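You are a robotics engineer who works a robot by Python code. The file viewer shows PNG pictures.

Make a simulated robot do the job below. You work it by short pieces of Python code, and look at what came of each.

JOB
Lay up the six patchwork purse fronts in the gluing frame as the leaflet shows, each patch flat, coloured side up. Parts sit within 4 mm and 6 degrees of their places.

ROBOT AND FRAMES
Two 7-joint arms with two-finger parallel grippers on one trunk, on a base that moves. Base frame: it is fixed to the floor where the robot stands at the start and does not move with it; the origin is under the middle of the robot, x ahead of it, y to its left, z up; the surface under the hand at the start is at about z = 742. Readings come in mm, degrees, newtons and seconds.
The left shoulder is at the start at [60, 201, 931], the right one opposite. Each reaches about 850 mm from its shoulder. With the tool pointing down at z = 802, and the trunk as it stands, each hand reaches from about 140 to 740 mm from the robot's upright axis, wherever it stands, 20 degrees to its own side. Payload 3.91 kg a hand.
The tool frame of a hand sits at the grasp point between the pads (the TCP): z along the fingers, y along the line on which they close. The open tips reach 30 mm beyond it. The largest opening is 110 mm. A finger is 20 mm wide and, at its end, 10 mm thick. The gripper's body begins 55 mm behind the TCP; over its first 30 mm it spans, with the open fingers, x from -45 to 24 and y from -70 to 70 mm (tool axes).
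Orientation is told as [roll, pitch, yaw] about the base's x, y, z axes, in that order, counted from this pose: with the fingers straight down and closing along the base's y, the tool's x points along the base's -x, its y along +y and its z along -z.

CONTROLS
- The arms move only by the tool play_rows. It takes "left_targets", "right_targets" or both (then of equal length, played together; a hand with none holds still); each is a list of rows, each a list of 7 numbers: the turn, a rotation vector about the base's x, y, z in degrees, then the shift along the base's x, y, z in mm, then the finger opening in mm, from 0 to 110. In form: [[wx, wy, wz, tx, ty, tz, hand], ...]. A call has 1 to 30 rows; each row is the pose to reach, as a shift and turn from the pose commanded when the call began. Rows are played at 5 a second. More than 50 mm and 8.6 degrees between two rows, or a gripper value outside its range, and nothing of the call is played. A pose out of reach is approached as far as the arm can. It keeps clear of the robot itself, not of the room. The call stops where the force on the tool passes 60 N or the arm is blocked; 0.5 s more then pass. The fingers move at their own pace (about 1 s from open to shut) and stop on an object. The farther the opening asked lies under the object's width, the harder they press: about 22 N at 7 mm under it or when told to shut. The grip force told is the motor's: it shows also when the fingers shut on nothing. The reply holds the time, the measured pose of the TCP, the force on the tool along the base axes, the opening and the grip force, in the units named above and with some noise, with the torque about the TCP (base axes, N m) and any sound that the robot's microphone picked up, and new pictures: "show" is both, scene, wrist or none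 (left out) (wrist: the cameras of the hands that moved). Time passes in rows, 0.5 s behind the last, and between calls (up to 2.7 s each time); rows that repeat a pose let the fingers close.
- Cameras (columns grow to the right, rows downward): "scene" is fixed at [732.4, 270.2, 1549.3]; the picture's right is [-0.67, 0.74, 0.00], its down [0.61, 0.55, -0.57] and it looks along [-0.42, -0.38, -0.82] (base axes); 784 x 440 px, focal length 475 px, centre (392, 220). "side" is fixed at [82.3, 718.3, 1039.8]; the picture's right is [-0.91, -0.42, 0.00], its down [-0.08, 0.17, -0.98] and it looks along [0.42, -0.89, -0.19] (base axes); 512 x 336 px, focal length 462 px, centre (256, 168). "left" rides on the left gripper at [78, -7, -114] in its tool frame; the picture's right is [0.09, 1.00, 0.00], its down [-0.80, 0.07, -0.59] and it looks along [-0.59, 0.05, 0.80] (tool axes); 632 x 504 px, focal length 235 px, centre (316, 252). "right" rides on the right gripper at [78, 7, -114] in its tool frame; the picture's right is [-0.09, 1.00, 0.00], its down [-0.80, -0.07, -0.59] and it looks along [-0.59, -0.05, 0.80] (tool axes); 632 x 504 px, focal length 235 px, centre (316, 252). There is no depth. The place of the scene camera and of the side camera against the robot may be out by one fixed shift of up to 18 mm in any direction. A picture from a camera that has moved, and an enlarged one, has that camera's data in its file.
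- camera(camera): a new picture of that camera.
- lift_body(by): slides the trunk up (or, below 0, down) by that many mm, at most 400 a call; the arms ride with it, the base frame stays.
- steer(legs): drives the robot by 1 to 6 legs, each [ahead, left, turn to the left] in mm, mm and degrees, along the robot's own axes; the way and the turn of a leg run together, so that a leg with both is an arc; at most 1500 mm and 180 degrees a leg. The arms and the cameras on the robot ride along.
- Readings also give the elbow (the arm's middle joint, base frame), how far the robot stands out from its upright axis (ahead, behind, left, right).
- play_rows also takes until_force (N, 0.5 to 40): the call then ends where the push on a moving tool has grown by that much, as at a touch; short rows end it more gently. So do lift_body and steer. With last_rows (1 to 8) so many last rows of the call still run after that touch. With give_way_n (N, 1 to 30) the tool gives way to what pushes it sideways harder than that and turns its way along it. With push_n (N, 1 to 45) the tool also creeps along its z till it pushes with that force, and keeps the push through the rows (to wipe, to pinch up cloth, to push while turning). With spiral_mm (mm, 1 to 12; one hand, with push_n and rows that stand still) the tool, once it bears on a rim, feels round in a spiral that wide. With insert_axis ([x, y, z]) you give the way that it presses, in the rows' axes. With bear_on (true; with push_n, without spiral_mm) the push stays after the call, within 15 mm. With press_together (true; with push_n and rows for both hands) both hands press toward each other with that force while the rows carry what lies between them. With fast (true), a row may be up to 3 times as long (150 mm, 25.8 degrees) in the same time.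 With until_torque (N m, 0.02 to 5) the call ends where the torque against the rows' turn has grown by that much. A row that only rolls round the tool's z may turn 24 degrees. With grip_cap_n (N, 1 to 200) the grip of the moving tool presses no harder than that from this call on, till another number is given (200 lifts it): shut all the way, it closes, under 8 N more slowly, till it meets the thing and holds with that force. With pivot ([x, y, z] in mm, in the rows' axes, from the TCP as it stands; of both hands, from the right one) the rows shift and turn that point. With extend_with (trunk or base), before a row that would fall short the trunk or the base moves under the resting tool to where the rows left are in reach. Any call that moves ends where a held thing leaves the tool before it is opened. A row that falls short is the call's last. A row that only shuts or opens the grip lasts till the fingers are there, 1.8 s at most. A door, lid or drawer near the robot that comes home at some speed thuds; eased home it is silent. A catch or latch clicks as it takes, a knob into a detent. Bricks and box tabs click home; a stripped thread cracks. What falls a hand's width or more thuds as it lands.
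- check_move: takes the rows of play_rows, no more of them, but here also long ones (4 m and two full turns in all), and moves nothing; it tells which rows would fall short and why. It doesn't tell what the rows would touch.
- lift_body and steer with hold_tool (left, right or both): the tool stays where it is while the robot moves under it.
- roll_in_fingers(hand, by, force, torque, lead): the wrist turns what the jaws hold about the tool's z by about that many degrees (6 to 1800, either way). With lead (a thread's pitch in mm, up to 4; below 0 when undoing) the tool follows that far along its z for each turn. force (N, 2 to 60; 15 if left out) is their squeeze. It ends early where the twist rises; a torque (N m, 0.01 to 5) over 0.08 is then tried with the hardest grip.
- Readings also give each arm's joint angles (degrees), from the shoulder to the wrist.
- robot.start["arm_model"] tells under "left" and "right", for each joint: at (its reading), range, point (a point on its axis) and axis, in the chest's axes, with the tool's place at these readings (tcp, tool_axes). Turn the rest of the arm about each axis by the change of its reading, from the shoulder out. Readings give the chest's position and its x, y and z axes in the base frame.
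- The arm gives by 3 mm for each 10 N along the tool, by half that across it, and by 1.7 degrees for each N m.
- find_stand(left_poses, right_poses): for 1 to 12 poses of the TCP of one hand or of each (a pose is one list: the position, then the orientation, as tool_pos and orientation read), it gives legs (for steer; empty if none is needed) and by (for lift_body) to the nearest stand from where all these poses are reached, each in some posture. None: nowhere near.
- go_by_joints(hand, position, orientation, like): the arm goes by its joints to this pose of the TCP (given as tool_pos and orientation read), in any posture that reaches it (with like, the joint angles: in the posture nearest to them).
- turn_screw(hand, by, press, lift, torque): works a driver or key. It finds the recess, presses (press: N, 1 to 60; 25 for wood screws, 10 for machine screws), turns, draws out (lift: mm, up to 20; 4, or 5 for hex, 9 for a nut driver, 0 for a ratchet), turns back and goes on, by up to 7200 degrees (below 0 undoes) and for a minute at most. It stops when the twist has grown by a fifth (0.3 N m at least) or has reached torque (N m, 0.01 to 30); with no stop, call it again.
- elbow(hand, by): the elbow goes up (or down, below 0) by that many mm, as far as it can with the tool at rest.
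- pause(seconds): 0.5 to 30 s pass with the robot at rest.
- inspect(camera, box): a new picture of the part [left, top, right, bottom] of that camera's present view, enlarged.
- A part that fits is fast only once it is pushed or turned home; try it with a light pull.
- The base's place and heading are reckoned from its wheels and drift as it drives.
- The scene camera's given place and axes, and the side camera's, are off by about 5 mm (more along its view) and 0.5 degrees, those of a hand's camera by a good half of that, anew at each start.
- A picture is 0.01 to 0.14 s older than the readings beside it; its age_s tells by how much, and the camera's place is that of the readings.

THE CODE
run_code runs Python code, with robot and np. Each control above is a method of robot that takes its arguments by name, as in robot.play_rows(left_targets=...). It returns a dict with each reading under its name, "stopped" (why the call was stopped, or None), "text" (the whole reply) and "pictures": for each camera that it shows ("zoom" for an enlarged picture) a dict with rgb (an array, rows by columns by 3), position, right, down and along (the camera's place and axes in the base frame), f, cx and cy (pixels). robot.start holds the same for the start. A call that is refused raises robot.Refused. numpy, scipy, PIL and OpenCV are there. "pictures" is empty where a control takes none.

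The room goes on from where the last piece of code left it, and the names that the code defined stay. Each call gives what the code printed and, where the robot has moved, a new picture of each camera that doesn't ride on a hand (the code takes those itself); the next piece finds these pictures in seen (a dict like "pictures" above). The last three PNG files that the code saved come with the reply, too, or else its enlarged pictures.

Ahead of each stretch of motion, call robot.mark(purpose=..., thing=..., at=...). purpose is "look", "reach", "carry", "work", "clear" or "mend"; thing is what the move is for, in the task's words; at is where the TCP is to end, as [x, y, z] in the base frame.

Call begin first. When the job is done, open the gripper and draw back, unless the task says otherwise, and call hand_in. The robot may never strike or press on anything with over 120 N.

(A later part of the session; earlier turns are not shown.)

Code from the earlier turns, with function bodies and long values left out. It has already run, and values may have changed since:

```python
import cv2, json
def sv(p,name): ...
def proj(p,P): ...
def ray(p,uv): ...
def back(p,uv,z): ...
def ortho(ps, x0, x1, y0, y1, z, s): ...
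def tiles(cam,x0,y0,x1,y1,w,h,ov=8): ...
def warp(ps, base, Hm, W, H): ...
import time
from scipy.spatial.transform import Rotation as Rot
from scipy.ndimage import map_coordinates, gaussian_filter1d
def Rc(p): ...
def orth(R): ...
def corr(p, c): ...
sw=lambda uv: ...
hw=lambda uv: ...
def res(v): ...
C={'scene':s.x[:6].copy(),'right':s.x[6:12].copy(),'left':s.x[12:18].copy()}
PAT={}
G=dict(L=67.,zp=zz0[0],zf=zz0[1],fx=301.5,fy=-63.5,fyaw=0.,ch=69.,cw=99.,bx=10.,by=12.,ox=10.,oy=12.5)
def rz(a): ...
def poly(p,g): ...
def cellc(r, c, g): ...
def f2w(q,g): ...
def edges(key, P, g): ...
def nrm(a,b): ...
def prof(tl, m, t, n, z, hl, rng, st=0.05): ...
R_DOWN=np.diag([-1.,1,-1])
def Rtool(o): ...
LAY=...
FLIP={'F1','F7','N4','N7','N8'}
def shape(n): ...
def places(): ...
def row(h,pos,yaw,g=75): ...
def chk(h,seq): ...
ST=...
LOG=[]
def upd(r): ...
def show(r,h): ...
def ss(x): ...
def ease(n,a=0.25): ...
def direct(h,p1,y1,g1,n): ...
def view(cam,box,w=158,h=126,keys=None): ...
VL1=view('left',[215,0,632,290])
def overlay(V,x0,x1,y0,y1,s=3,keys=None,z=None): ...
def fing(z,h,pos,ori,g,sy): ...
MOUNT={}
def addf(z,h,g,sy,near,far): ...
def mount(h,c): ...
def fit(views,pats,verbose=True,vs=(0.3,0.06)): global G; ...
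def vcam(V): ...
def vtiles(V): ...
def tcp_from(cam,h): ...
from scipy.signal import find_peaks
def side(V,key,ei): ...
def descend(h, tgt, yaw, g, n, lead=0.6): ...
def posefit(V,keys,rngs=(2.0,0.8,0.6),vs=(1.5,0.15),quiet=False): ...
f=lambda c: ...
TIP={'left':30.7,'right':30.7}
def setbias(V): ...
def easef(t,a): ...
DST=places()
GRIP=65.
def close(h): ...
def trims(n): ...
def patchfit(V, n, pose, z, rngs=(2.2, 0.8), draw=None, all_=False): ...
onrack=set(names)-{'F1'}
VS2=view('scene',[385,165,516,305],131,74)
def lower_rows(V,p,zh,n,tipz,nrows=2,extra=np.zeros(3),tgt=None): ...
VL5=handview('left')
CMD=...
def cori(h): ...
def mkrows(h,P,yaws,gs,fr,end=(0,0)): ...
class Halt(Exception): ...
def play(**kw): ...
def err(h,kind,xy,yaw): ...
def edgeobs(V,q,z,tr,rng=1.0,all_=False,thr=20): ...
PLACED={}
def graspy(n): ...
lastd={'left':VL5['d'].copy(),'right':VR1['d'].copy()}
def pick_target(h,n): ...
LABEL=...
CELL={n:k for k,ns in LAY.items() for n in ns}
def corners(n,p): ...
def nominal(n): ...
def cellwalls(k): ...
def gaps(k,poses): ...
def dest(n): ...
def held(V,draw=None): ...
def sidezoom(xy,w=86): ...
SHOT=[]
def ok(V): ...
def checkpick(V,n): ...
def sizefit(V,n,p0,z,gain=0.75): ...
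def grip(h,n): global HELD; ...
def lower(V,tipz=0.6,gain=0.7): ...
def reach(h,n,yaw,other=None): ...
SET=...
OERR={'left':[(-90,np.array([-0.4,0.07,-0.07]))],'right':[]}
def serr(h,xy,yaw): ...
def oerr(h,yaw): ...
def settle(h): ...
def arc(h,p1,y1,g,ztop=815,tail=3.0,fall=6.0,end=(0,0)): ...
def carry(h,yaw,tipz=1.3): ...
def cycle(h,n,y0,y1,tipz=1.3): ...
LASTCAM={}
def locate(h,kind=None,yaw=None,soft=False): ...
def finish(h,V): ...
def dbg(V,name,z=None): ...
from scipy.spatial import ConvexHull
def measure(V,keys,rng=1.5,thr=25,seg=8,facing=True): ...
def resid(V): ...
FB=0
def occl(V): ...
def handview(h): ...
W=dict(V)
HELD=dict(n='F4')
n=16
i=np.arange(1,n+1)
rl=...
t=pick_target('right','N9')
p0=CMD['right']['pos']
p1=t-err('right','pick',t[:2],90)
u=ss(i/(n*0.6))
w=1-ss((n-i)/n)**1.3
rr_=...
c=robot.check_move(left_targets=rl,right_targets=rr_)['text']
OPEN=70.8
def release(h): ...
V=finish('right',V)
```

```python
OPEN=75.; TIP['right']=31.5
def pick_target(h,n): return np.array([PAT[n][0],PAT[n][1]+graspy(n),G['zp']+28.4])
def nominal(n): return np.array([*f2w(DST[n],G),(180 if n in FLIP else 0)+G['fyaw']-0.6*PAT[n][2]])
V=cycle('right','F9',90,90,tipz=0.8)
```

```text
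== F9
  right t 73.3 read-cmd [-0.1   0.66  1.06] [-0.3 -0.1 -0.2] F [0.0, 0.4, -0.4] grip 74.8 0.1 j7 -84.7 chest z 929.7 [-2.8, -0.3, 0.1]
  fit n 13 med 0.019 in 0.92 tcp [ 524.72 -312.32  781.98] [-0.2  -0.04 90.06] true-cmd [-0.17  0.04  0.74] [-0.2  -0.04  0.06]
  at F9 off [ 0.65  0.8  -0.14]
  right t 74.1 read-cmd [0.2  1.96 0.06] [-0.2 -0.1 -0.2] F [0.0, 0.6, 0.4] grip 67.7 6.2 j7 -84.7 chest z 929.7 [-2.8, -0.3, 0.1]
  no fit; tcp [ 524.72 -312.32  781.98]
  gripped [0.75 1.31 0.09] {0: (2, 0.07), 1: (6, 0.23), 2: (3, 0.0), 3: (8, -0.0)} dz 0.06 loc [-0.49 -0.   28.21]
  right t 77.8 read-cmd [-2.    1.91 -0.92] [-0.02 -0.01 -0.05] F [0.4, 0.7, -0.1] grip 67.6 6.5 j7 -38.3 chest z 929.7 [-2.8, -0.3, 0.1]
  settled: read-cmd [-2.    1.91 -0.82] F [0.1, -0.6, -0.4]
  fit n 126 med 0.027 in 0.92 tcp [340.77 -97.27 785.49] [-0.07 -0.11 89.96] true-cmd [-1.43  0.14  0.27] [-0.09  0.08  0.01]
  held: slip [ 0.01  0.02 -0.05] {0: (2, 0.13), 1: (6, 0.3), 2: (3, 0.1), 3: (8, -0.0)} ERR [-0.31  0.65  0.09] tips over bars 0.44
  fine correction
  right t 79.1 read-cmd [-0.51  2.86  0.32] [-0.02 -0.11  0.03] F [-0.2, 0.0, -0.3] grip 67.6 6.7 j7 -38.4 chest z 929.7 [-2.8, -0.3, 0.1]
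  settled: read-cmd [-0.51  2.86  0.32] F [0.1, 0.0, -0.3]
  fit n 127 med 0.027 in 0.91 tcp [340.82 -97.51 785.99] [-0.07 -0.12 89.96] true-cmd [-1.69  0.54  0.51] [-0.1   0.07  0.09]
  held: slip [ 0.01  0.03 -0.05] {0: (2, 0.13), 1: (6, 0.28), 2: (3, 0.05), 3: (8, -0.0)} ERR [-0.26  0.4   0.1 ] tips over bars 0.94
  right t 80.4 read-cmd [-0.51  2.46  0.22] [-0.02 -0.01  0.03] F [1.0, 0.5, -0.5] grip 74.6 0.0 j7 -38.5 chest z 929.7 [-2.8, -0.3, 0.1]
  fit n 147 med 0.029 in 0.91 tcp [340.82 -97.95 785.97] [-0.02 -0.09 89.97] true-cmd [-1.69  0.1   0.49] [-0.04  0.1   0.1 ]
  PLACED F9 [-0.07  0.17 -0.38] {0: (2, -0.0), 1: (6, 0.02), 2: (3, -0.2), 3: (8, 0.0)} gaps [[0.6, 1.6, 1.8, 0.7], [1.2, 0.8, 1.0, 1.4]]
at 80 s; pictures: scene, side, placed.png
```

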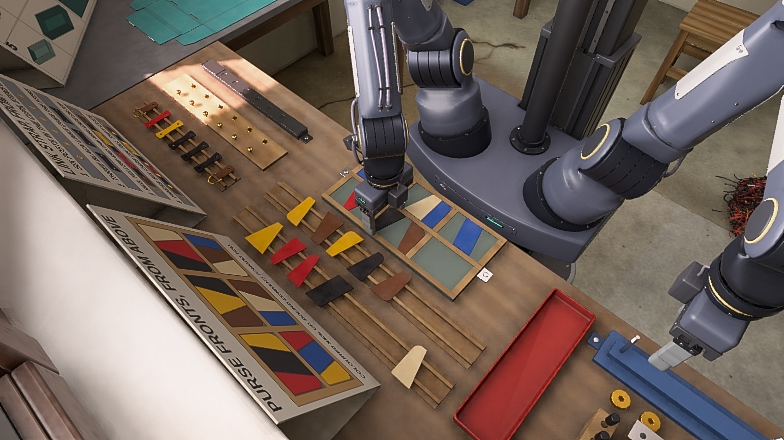

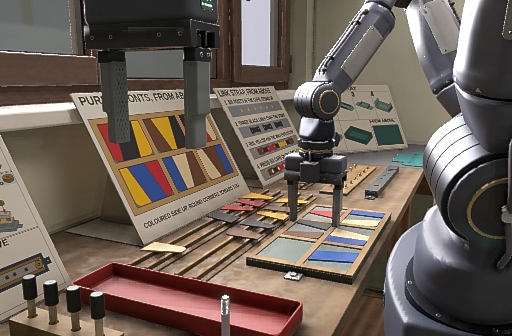

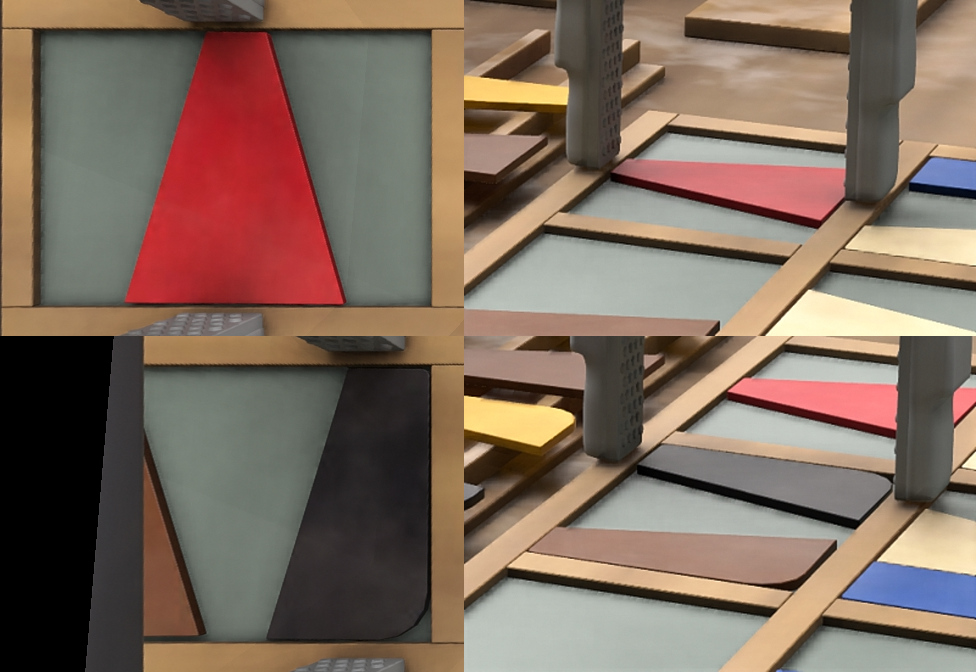

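```python
def finish(h,V):
    n=HELD['n']
    for it in range(3):
        p,zh,e,slip=held(V); tz=V['tcp'][2]-TIP[h]-G['zf']
        if np.abs(slip[:2]).max()>1.2 or abs(slip[2])>1: raise Halt('slip')
        k=CELL[n]; j=LAY[k].index(n); q=corners(n,p); xt,xb,_,_=cellwalls(k)
        P={m:PLACED[m] if m in PLACED else nominal(m) for m in LAY[k]}
        for m in LAY[k]:
            if m not in PLACED and m!=n: P[m]=np.array([*dest(m),nominal(m)[2]])
        P[n]=np.array([*dest(n),nominal(n)[2]]); best=gaps(k,P)[:,j:j+2].min()
        P[n]=p; gy=gaps(k,P)[:,j:j+2].min(); gx=min(xt-q[:2,0].max(),q[2:,0].min()-xb)
        print('  clearance x %.2f y %.2f (best %.2f)'%(gx,gy,best))
        f=1 if it==0 else 0.8
        if gx>0.5*f and gy>min(0.55,best-0.25)*f and abs(e[1])<0.65/f and tz<1.8: return release(h)
        if it==2 or np.abs(e).max()>3: raise Halt('still off')
        print('  fine correction')
        play(**{h+'_targets':[[0,0,float(-e[2]*0.9),float(-e[0]),float(-e[1]),float(np.clip(0.5-tz,-6,0.6)),GRIP]]}); settle(h); V=locate(h)
SET['right'][-1]=(SET['right'][-1][0],90,np.array([-1.5,0.15,0.35]))
V=cycle('right','F8',90,90,tipz=0.8)
```

```text
== F8
  right t 83.6 read-cmd [-1.27  1.23 -0.21] [0. 0. 0.] F [0.0, 0.4, -0.1] grip 74.6 0.1 j7 -74.6 chest z 929.7 [-2.8, -0.3, 0.1]
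  fit n 33 med 0.034 in 0.85 tcp [ 523.4  -243.85  780.9 ] [-0.05  0.09 89.95] true-cmd [-1.07 -0.02 -0.42] [-0.05  0.09 -0.05]
  at F8 off [-0.6   0.3  -1.22]
  right t 84.4 read-cmd [-1.17  0.73  0.09] [0.  0.1 0. ] F [0.8, -0.1, -0.1] grip 67.5 7.0 j7 -74.7 chest z 929.7 [-2.8, -0.3, 0.1]
  fit n 21 med 0.043 in 0.95 tcp [ 522.61 -243.65  779.79] [ 0.08  0.03 89.95] true-cmd [-1.86  0.18 -1.53] [ 0.08  0.03 -0.05]
  gripped [-1.55  0.29 -0.1 ] {0: (6, -0.0), 1: (8, -0.05), 2: (2, -0.38), 3: (8, 0.0)} dz -0.6 loc [ 0.21  0.12 26.67]
  right t 87.7 read-cmd [ 0.22 -1.1   0.74] [ 0.05  0.26 -0.14] F [-0.9, 0.3, -0.8] grip 67.4 6.9 j7 -33.6 chest z 929.7 [-2.8, -0.3, 0.1]
  settled: read-cmd [ 0.42 -1.2   0.84] F [0.3, 0.3, -0.8]
  fit n 126 med 0.028 in 0.90 tcp [342.79 -64.36 785.38] [ 0.01  0.19 89.97] true-cmd [ 0.11 -1.06 -0.07] [-0.03  0.35 -0.17]
  held: slip [ 0.04 -0.04  0.01] {0: (5, -0.05), 1: (8, -0.1), 2: (2, -0.37), 3: (8, 0.0)} ERR [ 1.59 -1.25 -0.08] tips over bars 0.33
  clearance x -0.62 y 0.20 (best 0.94)
  fine correction
  right t 88.8 read-cmd [0.41 0.65 1.28] [-0.05  0.26 -0.21] F [0.6, 0.4, 0.2] grip 67.4 7.0 j7 -33.2 chest z 929.7 [-2.8, -0.3, 0.1]
  settled: read-cmd [0.41 0.65 1.28] F [-1.0, 0.3, -0.1]
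  fit n 127 med 0.028 in 0.92 tcp [340.89 -62.42 785.74] [ 0.01  0.19 89.98] true-cmd [-0.2  -0.37  0.11] [-0.04  0.35 -0.23]
  held: slip [ 0.04 -0.04  0.03] {0: (5, -0.05), 1: (8, -0.1), 2: (2, -0.37), 3: (8, -0.0)} ERR [-0.31  0.69 -0.05] tips over bars 0.69
  clearance x 0.69 y 0.13 (best 0.94)
  fine correction
  right t 89.7 read-cmd [0.2  1.25 0.96] [-0.05  0.26 -0.26] F [0.7, 0.9, 0.8] grip 67.4 6.8 j7 -33.2 chest z 929.7 [-2.8, -0.3, 0.1]
  settled: read-cmd [-0.    0.95  0.66] F [0.1, 0.3, 0.4]
  fit n 126 med 0.030 in 0.90 tcp [340.87 -62.61 785.14] [ 0.01  0.19 89.98] true-cmd [-0.53  0.13 -0.29] [-0.03  0.35 -0.28]
  held: slip [ 0.04 -0.04  0.03] {0: (5, -0.05), 1: (8, -0.1), 2: (2, -0.38), 3: (8, -0.0)} ERR [-0.33  0.51 -0.05] tips over bars 0.09
  clearance x 0.67 y 0.31 (best 0.94)
Traceback (most recent call last):
  File "code39", line 20, in <module>
    V=cycle('right','F8',90,90,tipz=0.8)
  File "code31", line 45, in cycle
    V=reach(h,n,y0); checkpick(V,n); grip(h,n); V=carry(h,y1,tipz); return finish(h,V)
                                                                           ~~~~~~^^^^^
  File "code39", line 16, in finish
    if it==2 or np.abs(e).max()>3: raise Halt('still off')
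                                   ^^^^^^^^^^^^^^^^^^^^^^^
Halt: still off
at 90 s; pictures: scene, side, 559_zoom.png, 560_zoom.png, 561_zoom.png
```

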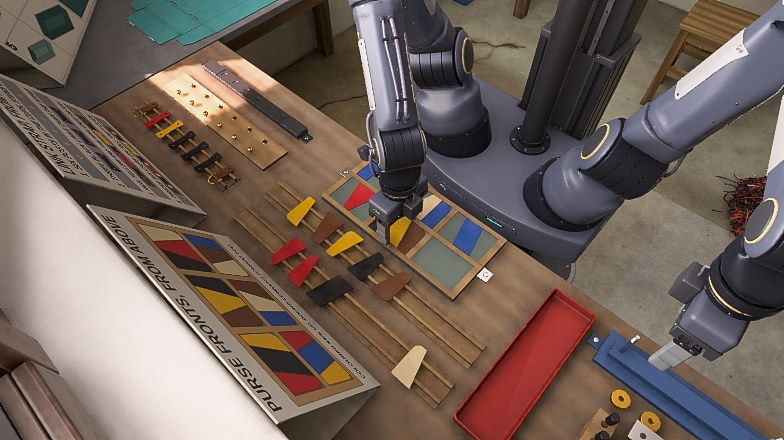

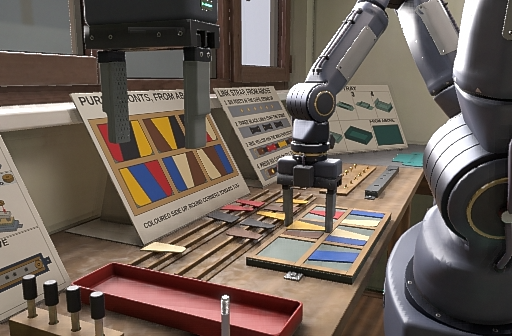

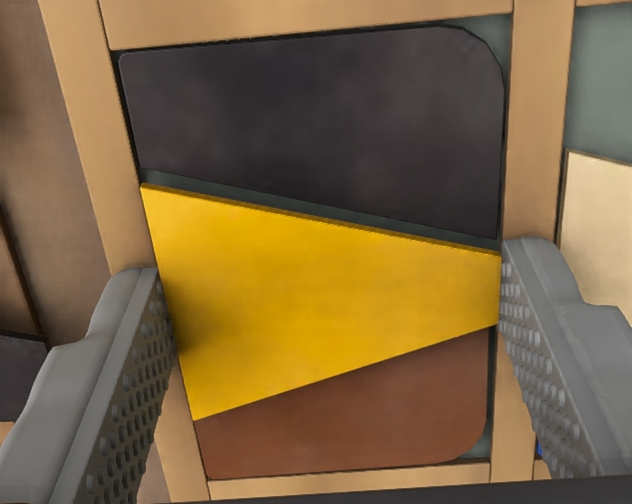

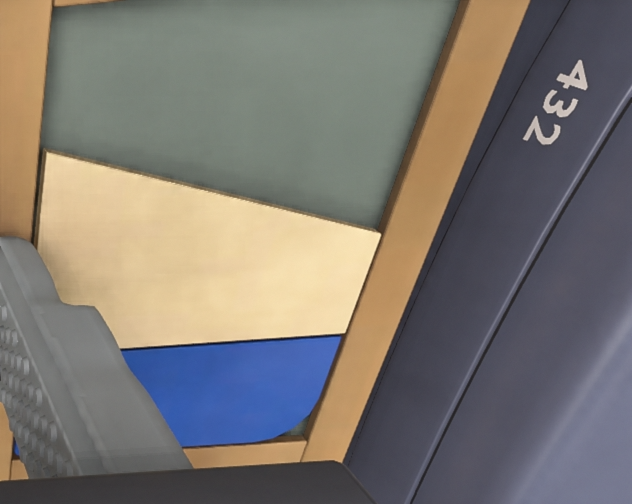

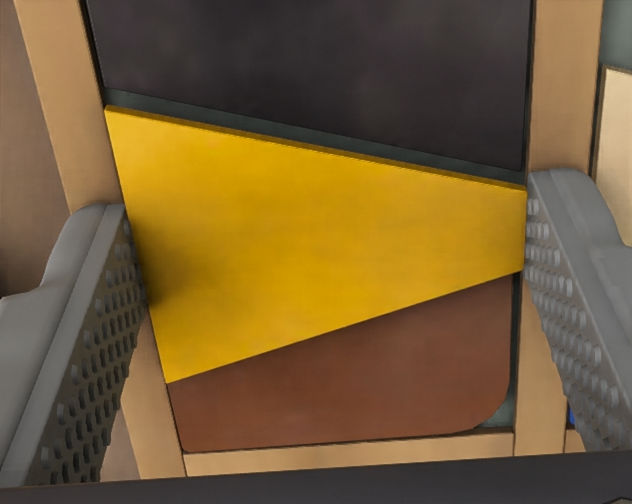

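```python
V=locate('right'); p,zh,e,slip=held(V,'a.png')
VS=view('scene',[350,190,481,264],131,74); VS['d']=VS2['d'].copy(); posefit(VS,['frame'],vs=(0.4,0.06))
for dz in (-1,-0.5,0,0.5):
    a,ia=patchfit(V,'F8',p,zh+dz); b,ib=patchfit(VS,'F8',p,zh+dz,all_=True)
    print(dz,a-[*dest('F8'),0],ia,b-[*dest('F8'),0],ib)
patchfit(VS,'F8',p,zh,draw='b.png',all_=True)
sv(cv2.resize(sidezoom(p[:2],60),None,fx=2,fy=2,interpolation=cv2.INTER_CUBIC),'c.png')
```

```text
fit n 126 med 0.029 in 0.90 tcp [340.87 -62.61 785.14] [ 0.01  0.19 89.98] true-cmd [-0.53  0.14 -0.3 ] [-0.03  0.35 -0.28]
  held: slip [ 0.04 -0.04  0.03] {0: (5, -0.05), 1: (8, -0.1), 2: (2, -0.37), 3: (8, 0.0)} ERR [-0.33  0.51 -0.05] tips over bars 0.09
posefit n 125 med 0.045 in 0.88 [ 0.13 -0.38  0.23 -0.04 -0.02 -0.01]
-1 [-0.13  1.22 -0.06] {0: (5, 0.0), 1: (8, 0.2), 2: (2, 0.03), 3: (8, 0.0)} [0.   1.25 2.19] {0: (3, 0.0), 1: (3, 0.05), 3: (4, -0.2)}
-0.5 [-0.18  0.88 -0.06] {0: (5, -0.05), 1: (8, 0.1), 2: (2, -0.12), 3: (8, -0.0)} [0.22 1.44 2.15] {0: (3, -0.0), 1: (3, 0.05), 3: (4, -0.2)}
0 [-0.34  0.5  -0.04] {0: (5, -0.0), 1: (8, -0.1), 2: (2, -0.38), 3: (8, 0.0)} [-0.07  0.85  0.01] {0: (2, 0.03), 1: (3, -0.05), 3: (8, 0.05)}
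0.5 [-0.49  0.13 -0.04] {0: (5, -0.0), 1: (8, -0.3), 2: (2, -0.62), 3: (8, 0.0)} [0.14 1.08 0.08] {0: (2, 0.08), 1: (3, -0.1), 3: (8, 0.0)}
at 90 s; pictures: a.png, b.png, c.png
```

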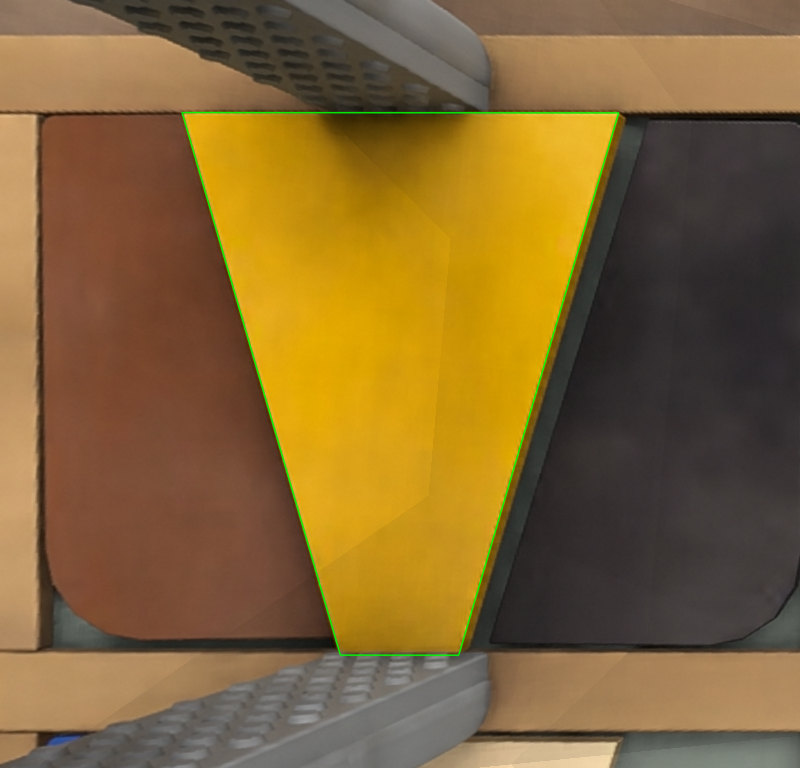

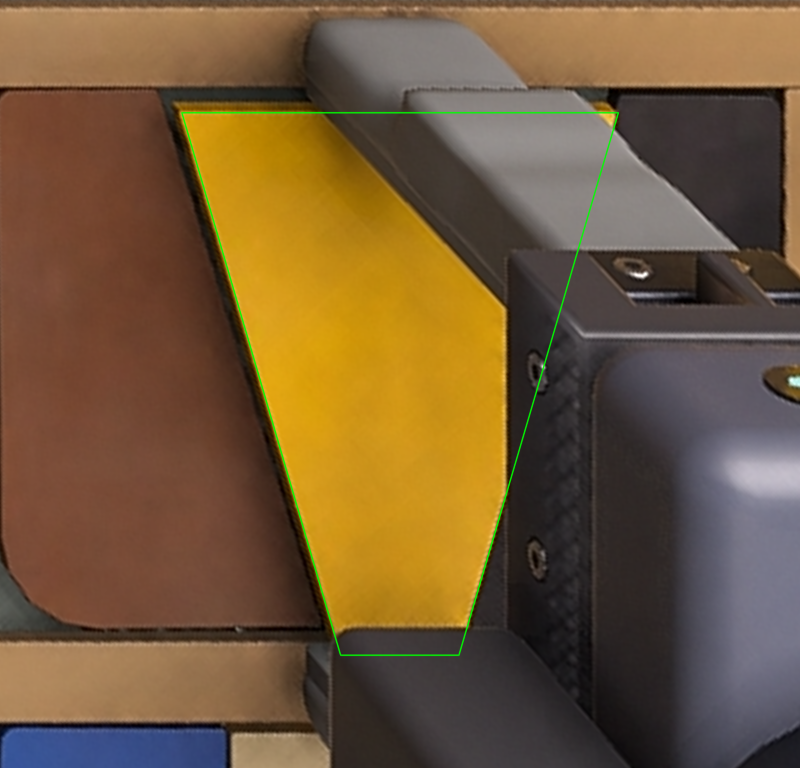

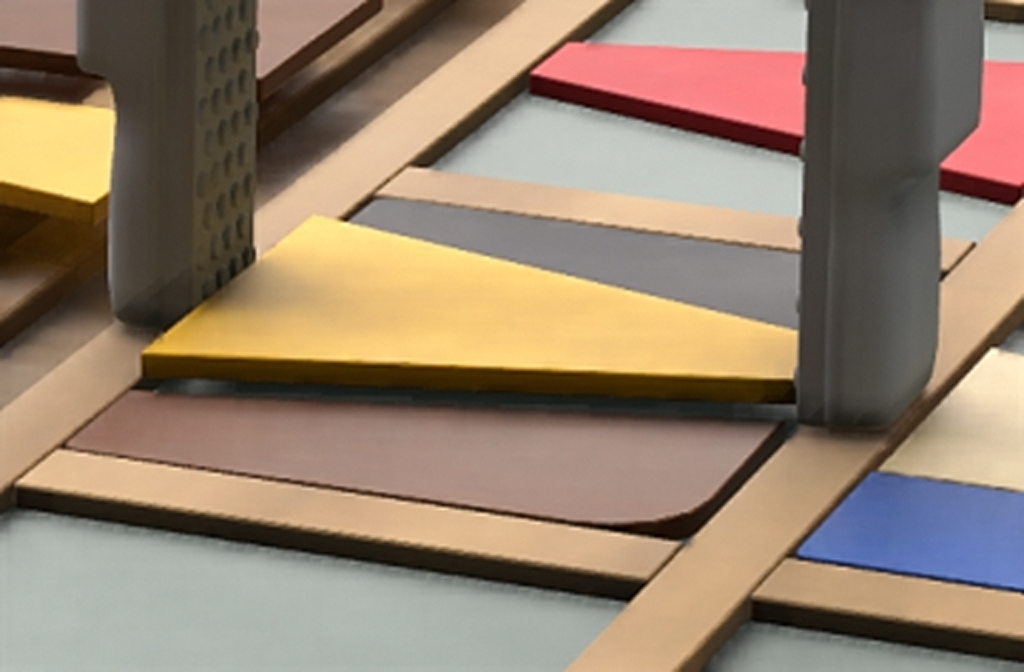

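```python
HELD['loc']=HELD['loc']+[-0.2,0,0.3]
upd(robot.pause(seconds=0.8)); V=locate('right'); p,zh,e,slip=held(V)
if abs(e[1])>0.35:
    play(right_targets=[[0,0,0,float(-e[0]*0.8),float(-e[1]*0.9),0.1,GRIP]]); upd(robot.pause(seconds=0.8)); V=locate('right'); p,zh,e,slip=held(V)
if abs(e[1])<0.4 and abs(e[0])<0.5: V=release('right')
```

```text
fit n 127 med 0.029 in 0.91 tcp [340.92 -62.6  785.2 ] [ 0.01  0.19 89.98] true-cmd [-0.48  0.15 -0.23] [-0.04  0.34 -0.28]
  held: slip [ 0.12 -0.01  0.03] {0: (5, -0.0), 1: (8, 0.0), 2: (2, -0.22), 3: (8, 0.0)} ERR [-0.2   0.74 -0.05] tips over bars 0.15
  right t 91.4 read-cmd [-0.57  0.61 -0.44] [-0.05  0.26 -0.26] F [0.1, -0.3, 0.4] grip 67.4 6.6 j7 -33.4 chest z 929.7 [-2.8, -0.3, 0.1]
  fit n 124 med 0.028 in 0.90 tcp [341.59 -63.52 785.68] [ 0.    0.19 89.98] true-cmd [ 0.03 -0.1   0.14] [-0.05  0.34 -0.28]
  held: slip [ 0.13 -0.01  0.02] {0: (5, -0.05), 1: (8, 0.0), 2: (2, -0.22), 3: (8, 0.0)} ERR [ 0.48 -0.17 -0.06] tips over bars 0.63
  right t 92.9 read-cmd [-0.57  0.41 -0.34] [-0.35 -0.04 -0.36] F [0.0, -0.2, -0.1] grip 74.5 0.0 j7 -33.4 chest z 929.7 [-2.8, -0.3, 0.1]
  fit n 140 med 0.031 in 0.86 tcp [341.49 -63.83 785.83] [-0.33 -0.13 89.98] true-cmd [-0.08 -0.41  0.29] [-0.38  0.03 -0.28]
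  PLACED F8 [ 0.52 -0.06  0.06] {0: (6, 0.0), 1: (8, 0.1), 2: (2, 0.03), 3: (8, 0.0)} gaps [[0.6, 1.9, 1.8, 0.7], [1.2, 1.2, 1.0, 1.4]]
at 93 s; pictures: scene, side, placed.png
```

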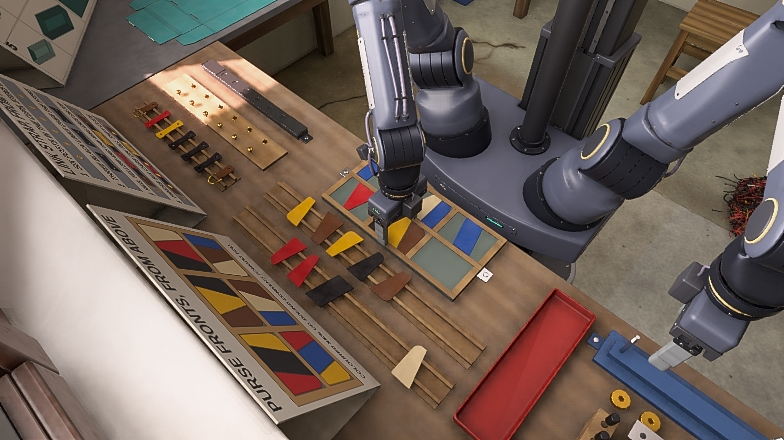

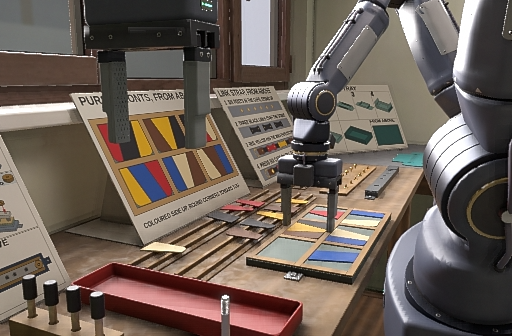

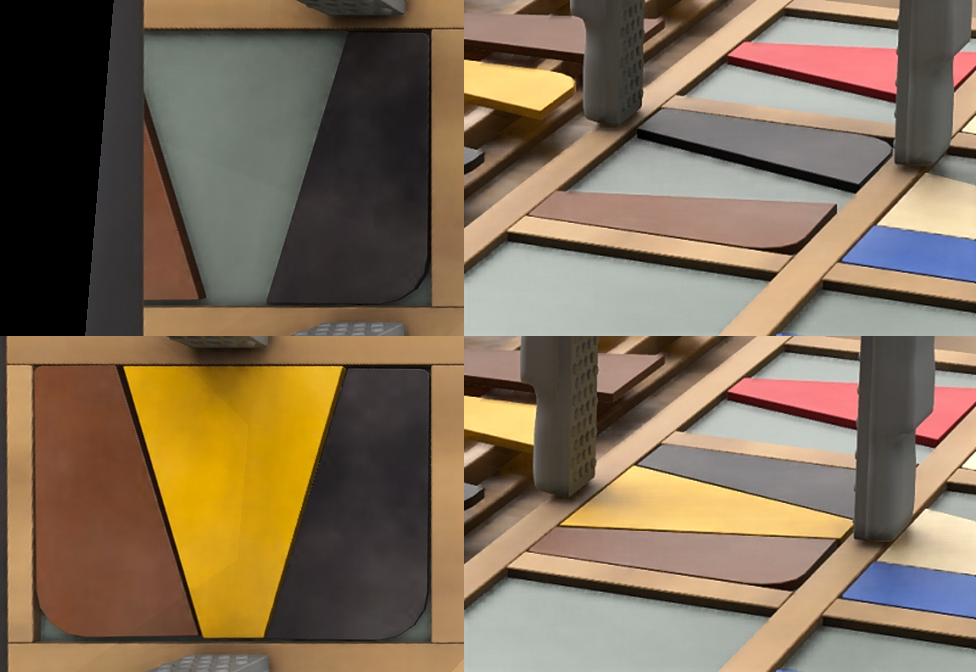

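```python
def grip(h,n):
    global HELD
    r=close(h)
    if not(65.8<r[h+'_grip_width']<69 and r[h+'_grasp_force']>3): raise Halt('odd grip')
    onrack.discard(n); HELD=dict(n=n); V=handview(h) if False else None
    T=[robot.inspect(camera=h,box=b)['pictures']['zoom'] for b in ([237,160,395,286],[222,135,410,285])]
    c=LASTCAM[h][1]; R=orth(Rc(T[0])); V=dict(cam=h,ref=T[0],tiles=T,g=GRIP)
    V['d']=np.concatenate([R.T@(c['position']-T[0]['position']),np.degrees(Rot.from_matrix(R.T@Rc(c)).as_rotvec())])-C[h]
    V['tcp'],V['tori']=tcp_from(vcam(V),h)
    p,info,z=sizefit(V,n,[V['tcp'][0],PAT[n][1],0],G['zp'],gain=0.7)
    Rt=Rtool(V['tori']); HELD=dict(n=n,loc=Rt.T@(np.array([*p[:2],z])-V['tcp']),yaw=p[2]-V['tori'][2])
    print('  gripped',p-[*PAT[n][:2],0],info,'dz',round(z-G['zp'],2),'loc',HELD['loc']); return V
def settle(h):
    r=upd(robot.pause(seconds=0.6)); print('  settled: F',r[h+'_contact_force'])
def finish(h,V,prior=None):
    n=HELD['n']; Es=[] if prior is None else [prior]
    for it in range(4):
        p,zh,e,slip=held(V); tz=V['tcp'][2]-TIP[h]-G['zf']; Es.append(V['tcp']-V['cmd'])
        if np.abs(slip[:2]).max()>1.2 or abs(slip[2])>1: raise Halt('slip')
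        k=CELL[n]; j=LAY[k].index(n); q=corners(n,p); xt,xb,_,_=cellwalls(k)
        P={m:PLACED[m] if m in PLACED else np.array([*dest(m),nominal(m)[2]]) for m in LAY[k]}
        best=gaps(k,P)[:,j:j+2].min()
        P[n]=p; gy=gaps(k,P)[:,j:j+2].min(); gx=min(xt-q[:2,0].max(),q[2:,0].min()-xb)
        print('  clearance x %.2f y %.2f (best %.2f)'%(gx,gy,best))
        f=1 if it==0 else 0.85
        if gx>0.5*f and gy>min(0.5,best-0.25)*f and abs(e[1])<0.7/f and tz<1.8:
            SET[h][-1]=(*SET[h][-1][:2],np.mean(Es[-it-1:],0)); return release(h)
        if it==2 or np.abs(e).max()>3.5: raise Halt('still off')
        dr=(np.mean(Es,0)-Es[-1])*0.5
        print('  fine correction')
        play(**{h+'_targets':[[0,0,float(-e[2]*0.9),float(-e[0]-dr[0]),float(-e[1]-dr[1]),float(np.clip(0.6-tz-dr[2],-6,0.6)),GRIP]]}); settle(h); V=locate(h)
def cycle(h,n,y0,y1,tipz=0.9,trust=True):
    print('==',n)
    V=reach(h,n,y0); checkpick(V,n); grip(h,n); pr=serr(h,dest(n),y1); V=carry(h,y1,tipz); return finish(h,V,pr if trust else None)
SET['right'][-1]=(SET['right'][-1][0],90,np.array([-0.2,-0.35,0.05]))
V=cycle('right','N7',90,-90,tipz=1.6,trust=False)
```

```text
== N7
  right t 95.2 read-cmd [-0.51  0.16 -0.14] [-0.2 -0.2 -0.1] F [-0.5, -0.1, -0.4] grip 74.5 0.2 j7 -58.2 chest z 929.7 [-2.8, -0.3, 0.1]
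  fit n 101 med 0.049 in 0.90 tcp [ 438.54 -166.29  781.81] [-0.25 -0.13 90.01] true-cmd [-0.38 -0.93  0.07] [-0.25 -0.13  0.01]
  at N7 off [ 0.44 -0.56 -0.31]
  right t 96.0 read-cmd [-1.01  0.56  0.26] [-0.2 -0.2 -0.1] F [0.2, 0.0, 0.8] grip 67.7 6.4 j7 -58.1 chest z 929.7 [-2.8, -0.3, 0.1]
  gripped [ 0.69 -0.02  0.17] {0: (2, 0.05), 1: (8, 0.25), 2: (4, 0.02), 3: (6, 0.0)} dz -0.37 loc [ 3.05 -0.12 28.46]
Traceback (most recent call last):
  File "code42", line 37, in <module>
    V=cycle('right','N7',90,-90,tipz=1.6,trust=False)
  File "code42", line 35, in cycle
    V=reach(h,n,y0); checkpick(V,n); grip(h,n); pr=serr(h,dest(n),y1); V=carry(h,y1,tipz); return finish(h,V,pr if trust else None)
                                                                         ~~~~~^^^^^^^^^^^
  File "code31", line 28, in carry
    if 'every row is in reach' not in c: raise Halt(c)
                                         ^^^^^^^^^^^^^
Halt: right hand would fall short: row 26, 27, 28, 29 (row 26: joint 6, 7 at its end (1 is at the shoulder); short by 2.0 mm and 6.0 degrees; another posture of the arm reaches the last pose; with extend_with the robot looks for a place from which the rows are in reach)
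at 96 s; pictures: scene, side, 622_zoom.png, 624_zoom.png, 625_zoom.png
```

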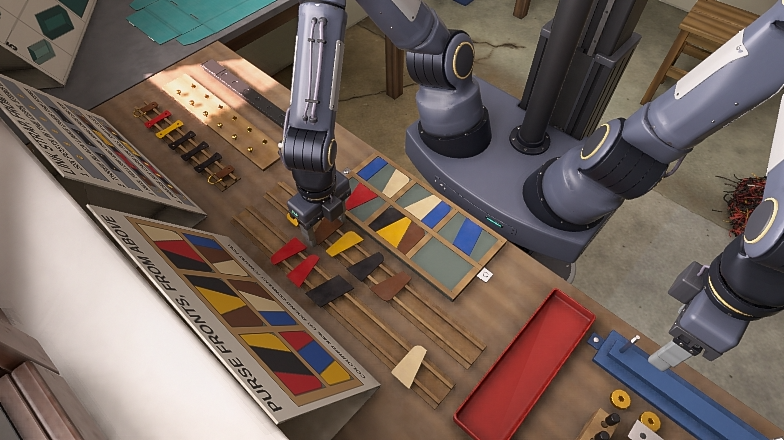

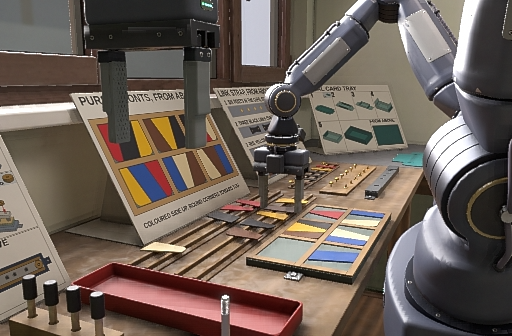

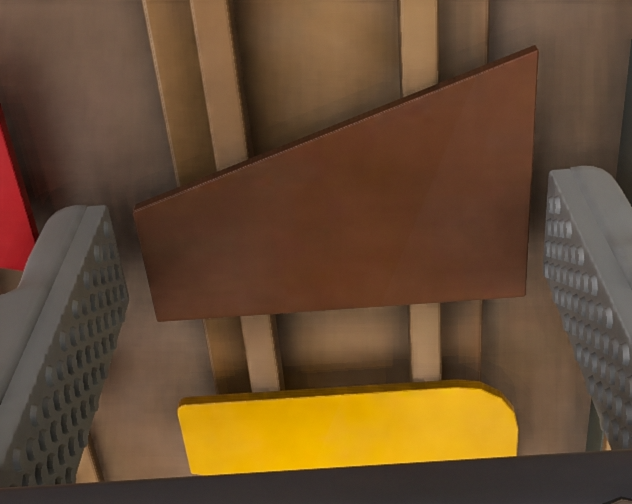

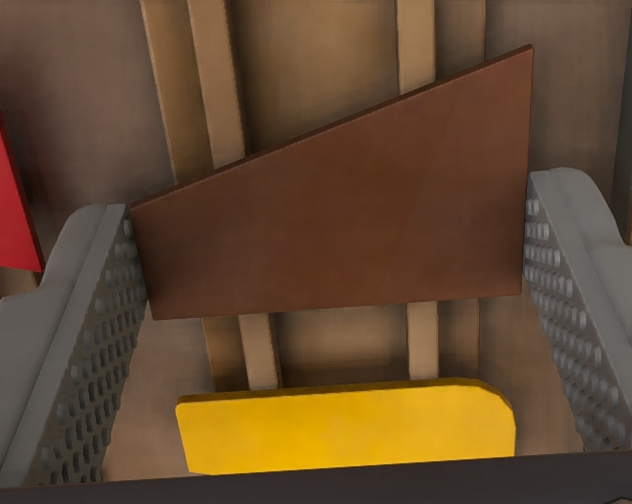

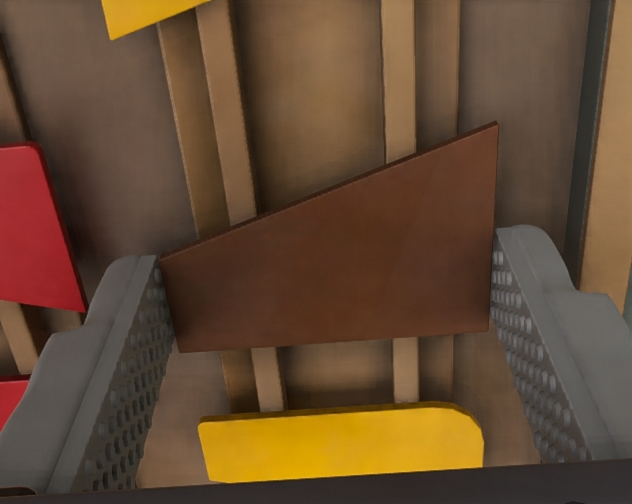

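```python
def mkrows(h,P,yaws,gs,fr,end=(0,0)):
    p0=CMD[h]['pos']; o=cori(h); rows=[]; prev=np.zeros(3)
    for p,y,g,f in zip(P,yaws,gs,fr):
        Rn=Rot.from_euler('xyz',[o[0]*(1-f)+end[0]*f,o[1]*(1-f)+end[1]*f,y],degrees=True)
        rv=np.degrees((Rn*CMD[h]['R'].inv()).as_rotvec())
        if np.linalg.norm(rv-prev)>180: rv=rv*(1-360/np.linalg.norm(rv)); mkrows.wrapped=True
        prev=rv; rows.append([float(x) for x in (*rv,*(np.array(p)-p0),g)])
    return rows
mkrows.wrapped=False
h='right'; d=dest('N7'); dy=(nominal('N7')[2]-(-90+HELD['yaw'])+180)%360-180
rows=arc(h,[*d,787],-90+dy,GRIP,tail=3.4); print(dy,mkrows.wrapped,np.array(rows)[-6:]); print(robot.check_move(right_targets=rows)['text'])
print(LOG[-1]['right_joint angles'])
```

```text
-0.16973729501478374 True [[  -0.     -0.   -176.61 -174.2   -12.02   30.21   65.  ]
 [  -0.     -0.   -179.7  -177.24  -12.23   23.11   65.  ]
 [  -0.     -0.   -180.17 -177.71  -12.26   15.16   65.  ]
 [  -0.     -0.   -180.17 -177.71  -12.26    8.96   65.  ]
 [  -0.     -0.   -180.17 -177.71  -12.26    5.83   65.  ]
 [  -0.     -0.   -180.17 -177.71  -12.26    5.26   65.  ]]
every row is in reach
[-4.1, 32.9, 5.0, 108.2, -31.7, 46.3, -58.1]
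at 96 s; pictures: scene, side
```

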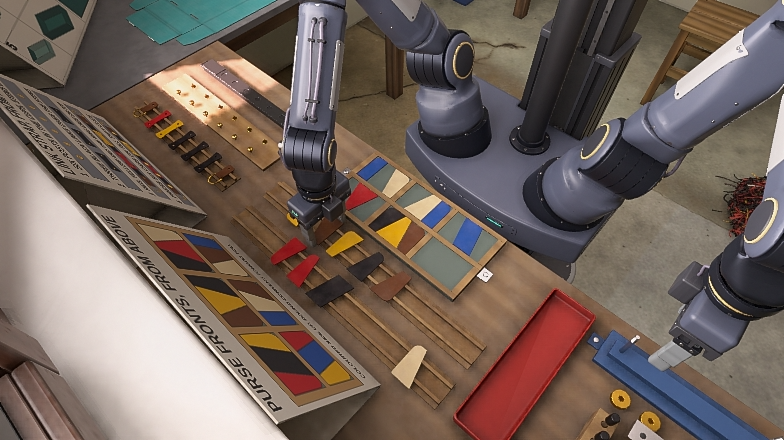

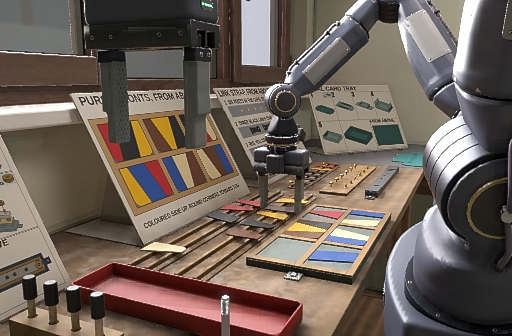

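```python
V=carry('right',-90,1.6); V=finish('right',V)
```

```text
right t 102.2 read-cmd [-0.92  0.42  0.2 ] [-0.6   0.    0.37] F [0.1, -0.2, 0.4] grip 67.7 6.9 j7 122.2 chest z 929.7 [-2.8, -0.3, 0.1]
  settled: F [-1.1, 0.6, -0.1]
  fit n 109 med 0.042 in 0.89 tcp [ 262.21 -180.32  786.61] [ -0.53  -0.   -89.86] true-cmd [-0.1   0.1   0.41] [-0.53 -0.    0.31]
  held: slip [-0.04  0.04  0.12] {0: (2, 0.07), 1: (8, -0.15), 2: (4, 0.07), 3: (7, -0.0)} ERR [0.57 0.39 0.43] tips over bars 1.56
  clearance x 0.31 y 0.67 (best 1.06)
  fine correction
  right t 103.3 read-cmd [-1.95 -0.98 -0.54] [-0.2   0.2  -0.04] F [-0.1, -0.4, -0.2] grip 67.7 6.6 j7 122.5 chest z 929.7 [-2.8, -0.3, 0.1]
  settled: F [-1.2, -1.4, 0.7]
  fit n 108 med 0.043 in 0.92 tcp [ 261.46 -181.42  785.29] [ -0.36   0.15 -90.62] true-cmd [-0.29 -0.6   0.05] [-0.36  0.15 -0.07]
  held: slip [-0.01  0.08 -0.02] {0: (2, 0.07), 1: (8, -0.15), 2: (4, 0.1), 3: (7, -0.0)} ERR [-0.03 -0.59 -0.48] tips over bars 0.24
  clearance x 0.81 y 0.18 (best 1.06)
  fine correction
  right t 104.4 read-cmd [0.07 1.1  0.59] [-0.2   0.1  -0.07] F [-0.5, 0.3, 0.2] grip 67.7 6.4 j7 122.5 chest z 929.7 [-2.8, -0.3, 0.1]
  settled: F [-0.3, -0.2, -0.3]
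  fit n 105 med 0.040 in 0.94 tcp [ 261.56 -180.34  785.88] [ -0.41   0.12 -90.12] true-cmd [-0.17  0.06  0.37] [-0.41  0.12  0.01]
  held: slip [-0.    0.08  0.03] {0: (2, 0.1), 1: (8, -0.15), 2: (3, 0.1), 3: (7, 0.0)} ERR [0.04 0.47 0.08] tips over bars 0.83
  clearance x 0.95 y 0.68 (best 1.06)
  right t 105.7 read-cmd [0.17 0.7  0.19] [-0.4   0.    0.03] F [0.4, -0.8, 0.6] grip 74.6 0.1 j7 122.3 chest z 929.7 [-2.8, -0.3, 0.1]
  fit n 117 med 0.036 in 0.94 tcp [ 261.58 -180.72  785.47] [ -0.46   0.11 -90.11] true-cmd [-0.15 -0.32 -0.04] [-0.46  0.11  0.02]
  PLACED N7 [-0.02 -0.    0.19] {0: (2, -0.05), 1: (8, 0.1), 2: (4, -0.02), 3: (7, 0.0)} gaps [[1.0, 1.0, 1.2, 1.5], [1.0, 1.2, 1.2, 1.5]]
at 106 s; pictures: scene, side, placed.png
```

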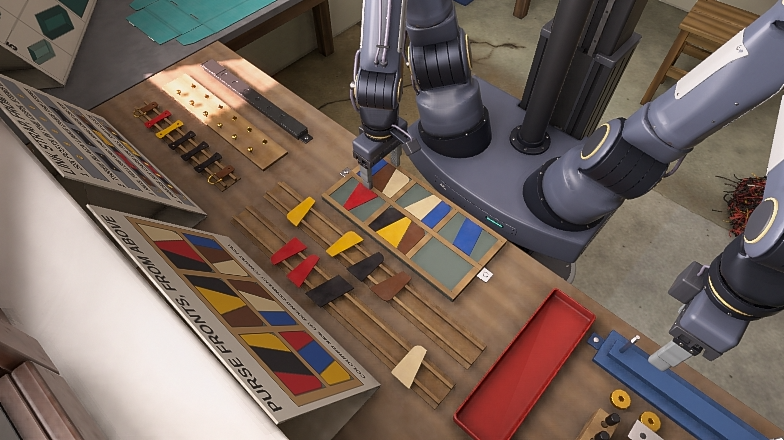

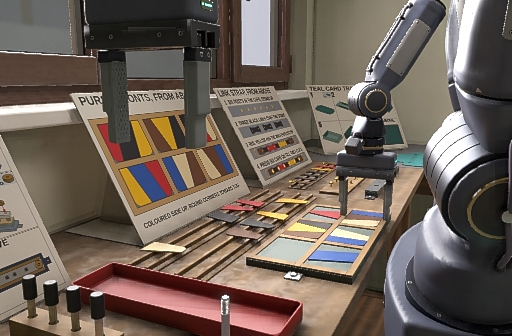

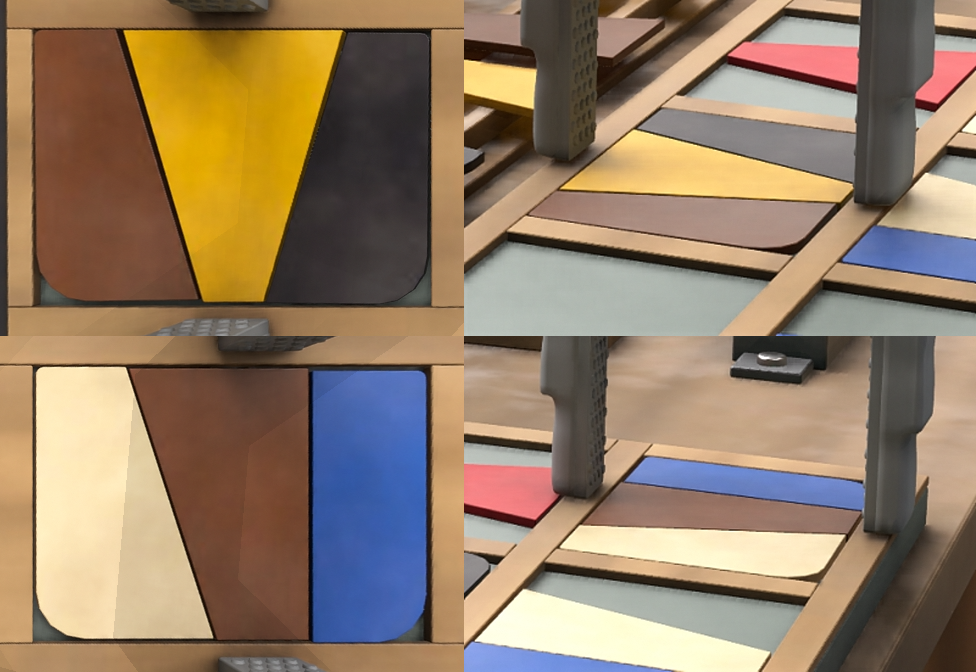

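```python
OERR['right'][-1]=(-90,np.array([-0.43,0.1,0.0]))
def finish(h,V,prior=None):
    n=HELD['n']; Es=[] if prior is None else [prior]
    for it in range(4):
        p,zh,e,slip=held(V); tz=V['tcp'][2]-TIP[h]-G['zf']; Es.append(V['tcp']-V['cmd'])
        if np.abs(slip[:2]).max()>1.2 or abs(slip[2])>1: raise Halt('slip')
        k=CELL[n]; j=LAY[k].index(n); q=corners(n,p); xt,xb,_,_=cellwalls(k)
        P={m:PLACED[m] if m in PLACED else np.array([*dest(m),nominal(m)[2]]) for m in LAY[k]}
        best=gaps(k,P)[:,j:j+2].min()
        P[n]=p; gy=gaps(k,P)[:,j:j+2].min(); gx=min(xt-q[:2,0].max(),q[2:,0].min()-xb)
        print('  clearance x %.2f y %.2f (best %.2f)'%(gx,gy,best))
        f=1 if it==0 else 0.85
        if gx>0.45*f and gy>min(0.5,best-0.25)*f and abs(e[1])<0.7/f and tz<1.8:
            SET[h][-1]=(*SET[h][-1][:2],np.mean(Es[-it-1:],0)); OERR[h][-1]=(OERR[h][-1][0],(V['tori']-V['cori'])*[1,1,0.5]); return release(h)
        if it==2 or np.abs(e).max()>3.5: raise Halt('still off')
        dr=(np.mean(Es,0)-Es[-1])*0.5; c=-e[:2]-dr[:2]; c=c-np.clip(c*0.3,-0.2,0.2)
        print('  fine correction',c)
        play(**{h+'_targets':[[0,0,float(-e[2]*0.4),float(c[0]),float(c[1]),float(np.clip((0.6-tz-dr[2])*0.8,-6,0.6)),GRIP]]}); settle(h); V=locate(h)
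V=cycle('right','F7',-90,90)
```

```text
== F7
  right t 108.9 read-cmd [-1.09  0.34  0.13] [-0.1 -0.1 -0.3] F [0.3, -0.6, -0.5] grip 74.6 0.0 j7 97.5 chest z 929.7 [-2.8, -0.3, 0.1]
  fit n 53 med 0.038 in 0.79 tcp [ 523.64 -185.97  782.65] [ -0.13   0.   -90.1 ] true-cmd [-1.05 -0.03  0.69] [-0.13  0.   -0.1 ]
  at F7 off [-0.34  0.37  0.54]
  right t 109.7 read-cmd [-0.79 -0.56 -0.47] [-0.1 -0.2 -0.3] F [0.4, -0.5, -0.1] grip 67.5 6.7 j7 97.4 chest z 929.7 [-2.8, -0.3, 0.1]
  gripped [-0.63  0.01  0.1 ] {0: (1, 0.15), 1: (6, 0.0), 2: (3, 0.05), 3: (8, 0.22)} dz 0.42 loc [-0.72 -0.23 28.51]
  right t 115.6 read-cmd [-0.19 -0.19  0.29] [-0.06  0.01  0.05] F [-0.6, -0.1, -0.2] grip 67.5 7.3 j7 -13.5 chest z 931.6 [-2.8, -0.3, 0.1]
  settled: F [0.3, 0.3, -0.4]
  fit n 110 med 0.045 in 0.89 tcp [341.39  83.54 786.4 ] [-0.12 -0.16 89.99] true-cmd [-0.2  -0.25  0.69] [-0.18  0.05  0.04]
  held: slip [-0.05 -0.01  0.07] {0: (1, 0.2), 1: (6, 0.0), 2: (3, 0.05), 3: (8, 0.4)} ERR [0.51 0.03 0.22] tips over bars 1.35
  clearance x 0.42 y 0.66 (best 0.81)
  fine correction [-0.27 -0.03]
  right t 116.5 read-cmd [ 0.08 -0.16  0.3 ] [-0.06  0.01  0.14] F [-0.6, 0.6, -0.6] grip 67.5 6.7 j7 -13.4 chest z 931.6 [-2.8, -0.3, 0.1]
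  settled: F [0.3, -0.3, -0.2]
  fit n 108 med 0.039 in 0.88 tcp [341.35  83.61 785.75] [-0.12 -0.14 89.98] true-cmd [ 0.03 -0.15  0.55] [-0.18  0.07  0.12]
  held: slip [-0.05 -0.01  0.07] {0: (1, 0.2), 1: (6, -0.0), 2: (3, 0.05), 3: (8, 0.4)} ERR [0.47 0.08 0.21] tips over bars 0.7
  clearance x 0.46 y 0.61 (best 0.81)
  right t 117.9 read-cmd [-0.22 -0.26  0.5 ] [-0.06  0.11  0.14] F [1.0, 0.0, 0.0] grip 74.4 0.0 j7 -13.4 chest z 931.6 [-2.8, -0.3, 0.1]
  fit n 124 med 0.036 in 0.90 tcp [341.04  83.56 785.92] [-0.06 -0.09 89.99] true-cmd [-0.27 -0.2   0.72] [-0.12  0.12  0.13]
  PLACED F7 [-0.1  -0.69 -0.01] {0: (1, 0.0), 1: (6, 0.0), 2: (3, 0.0), 3: (8, 0.2)} gaps [[1.5, 0.2, 1.3, 1.0], [1.6, 1.3, 1.4, 1.1]]
at 118 s; pictures: scene, side, placed.png
```

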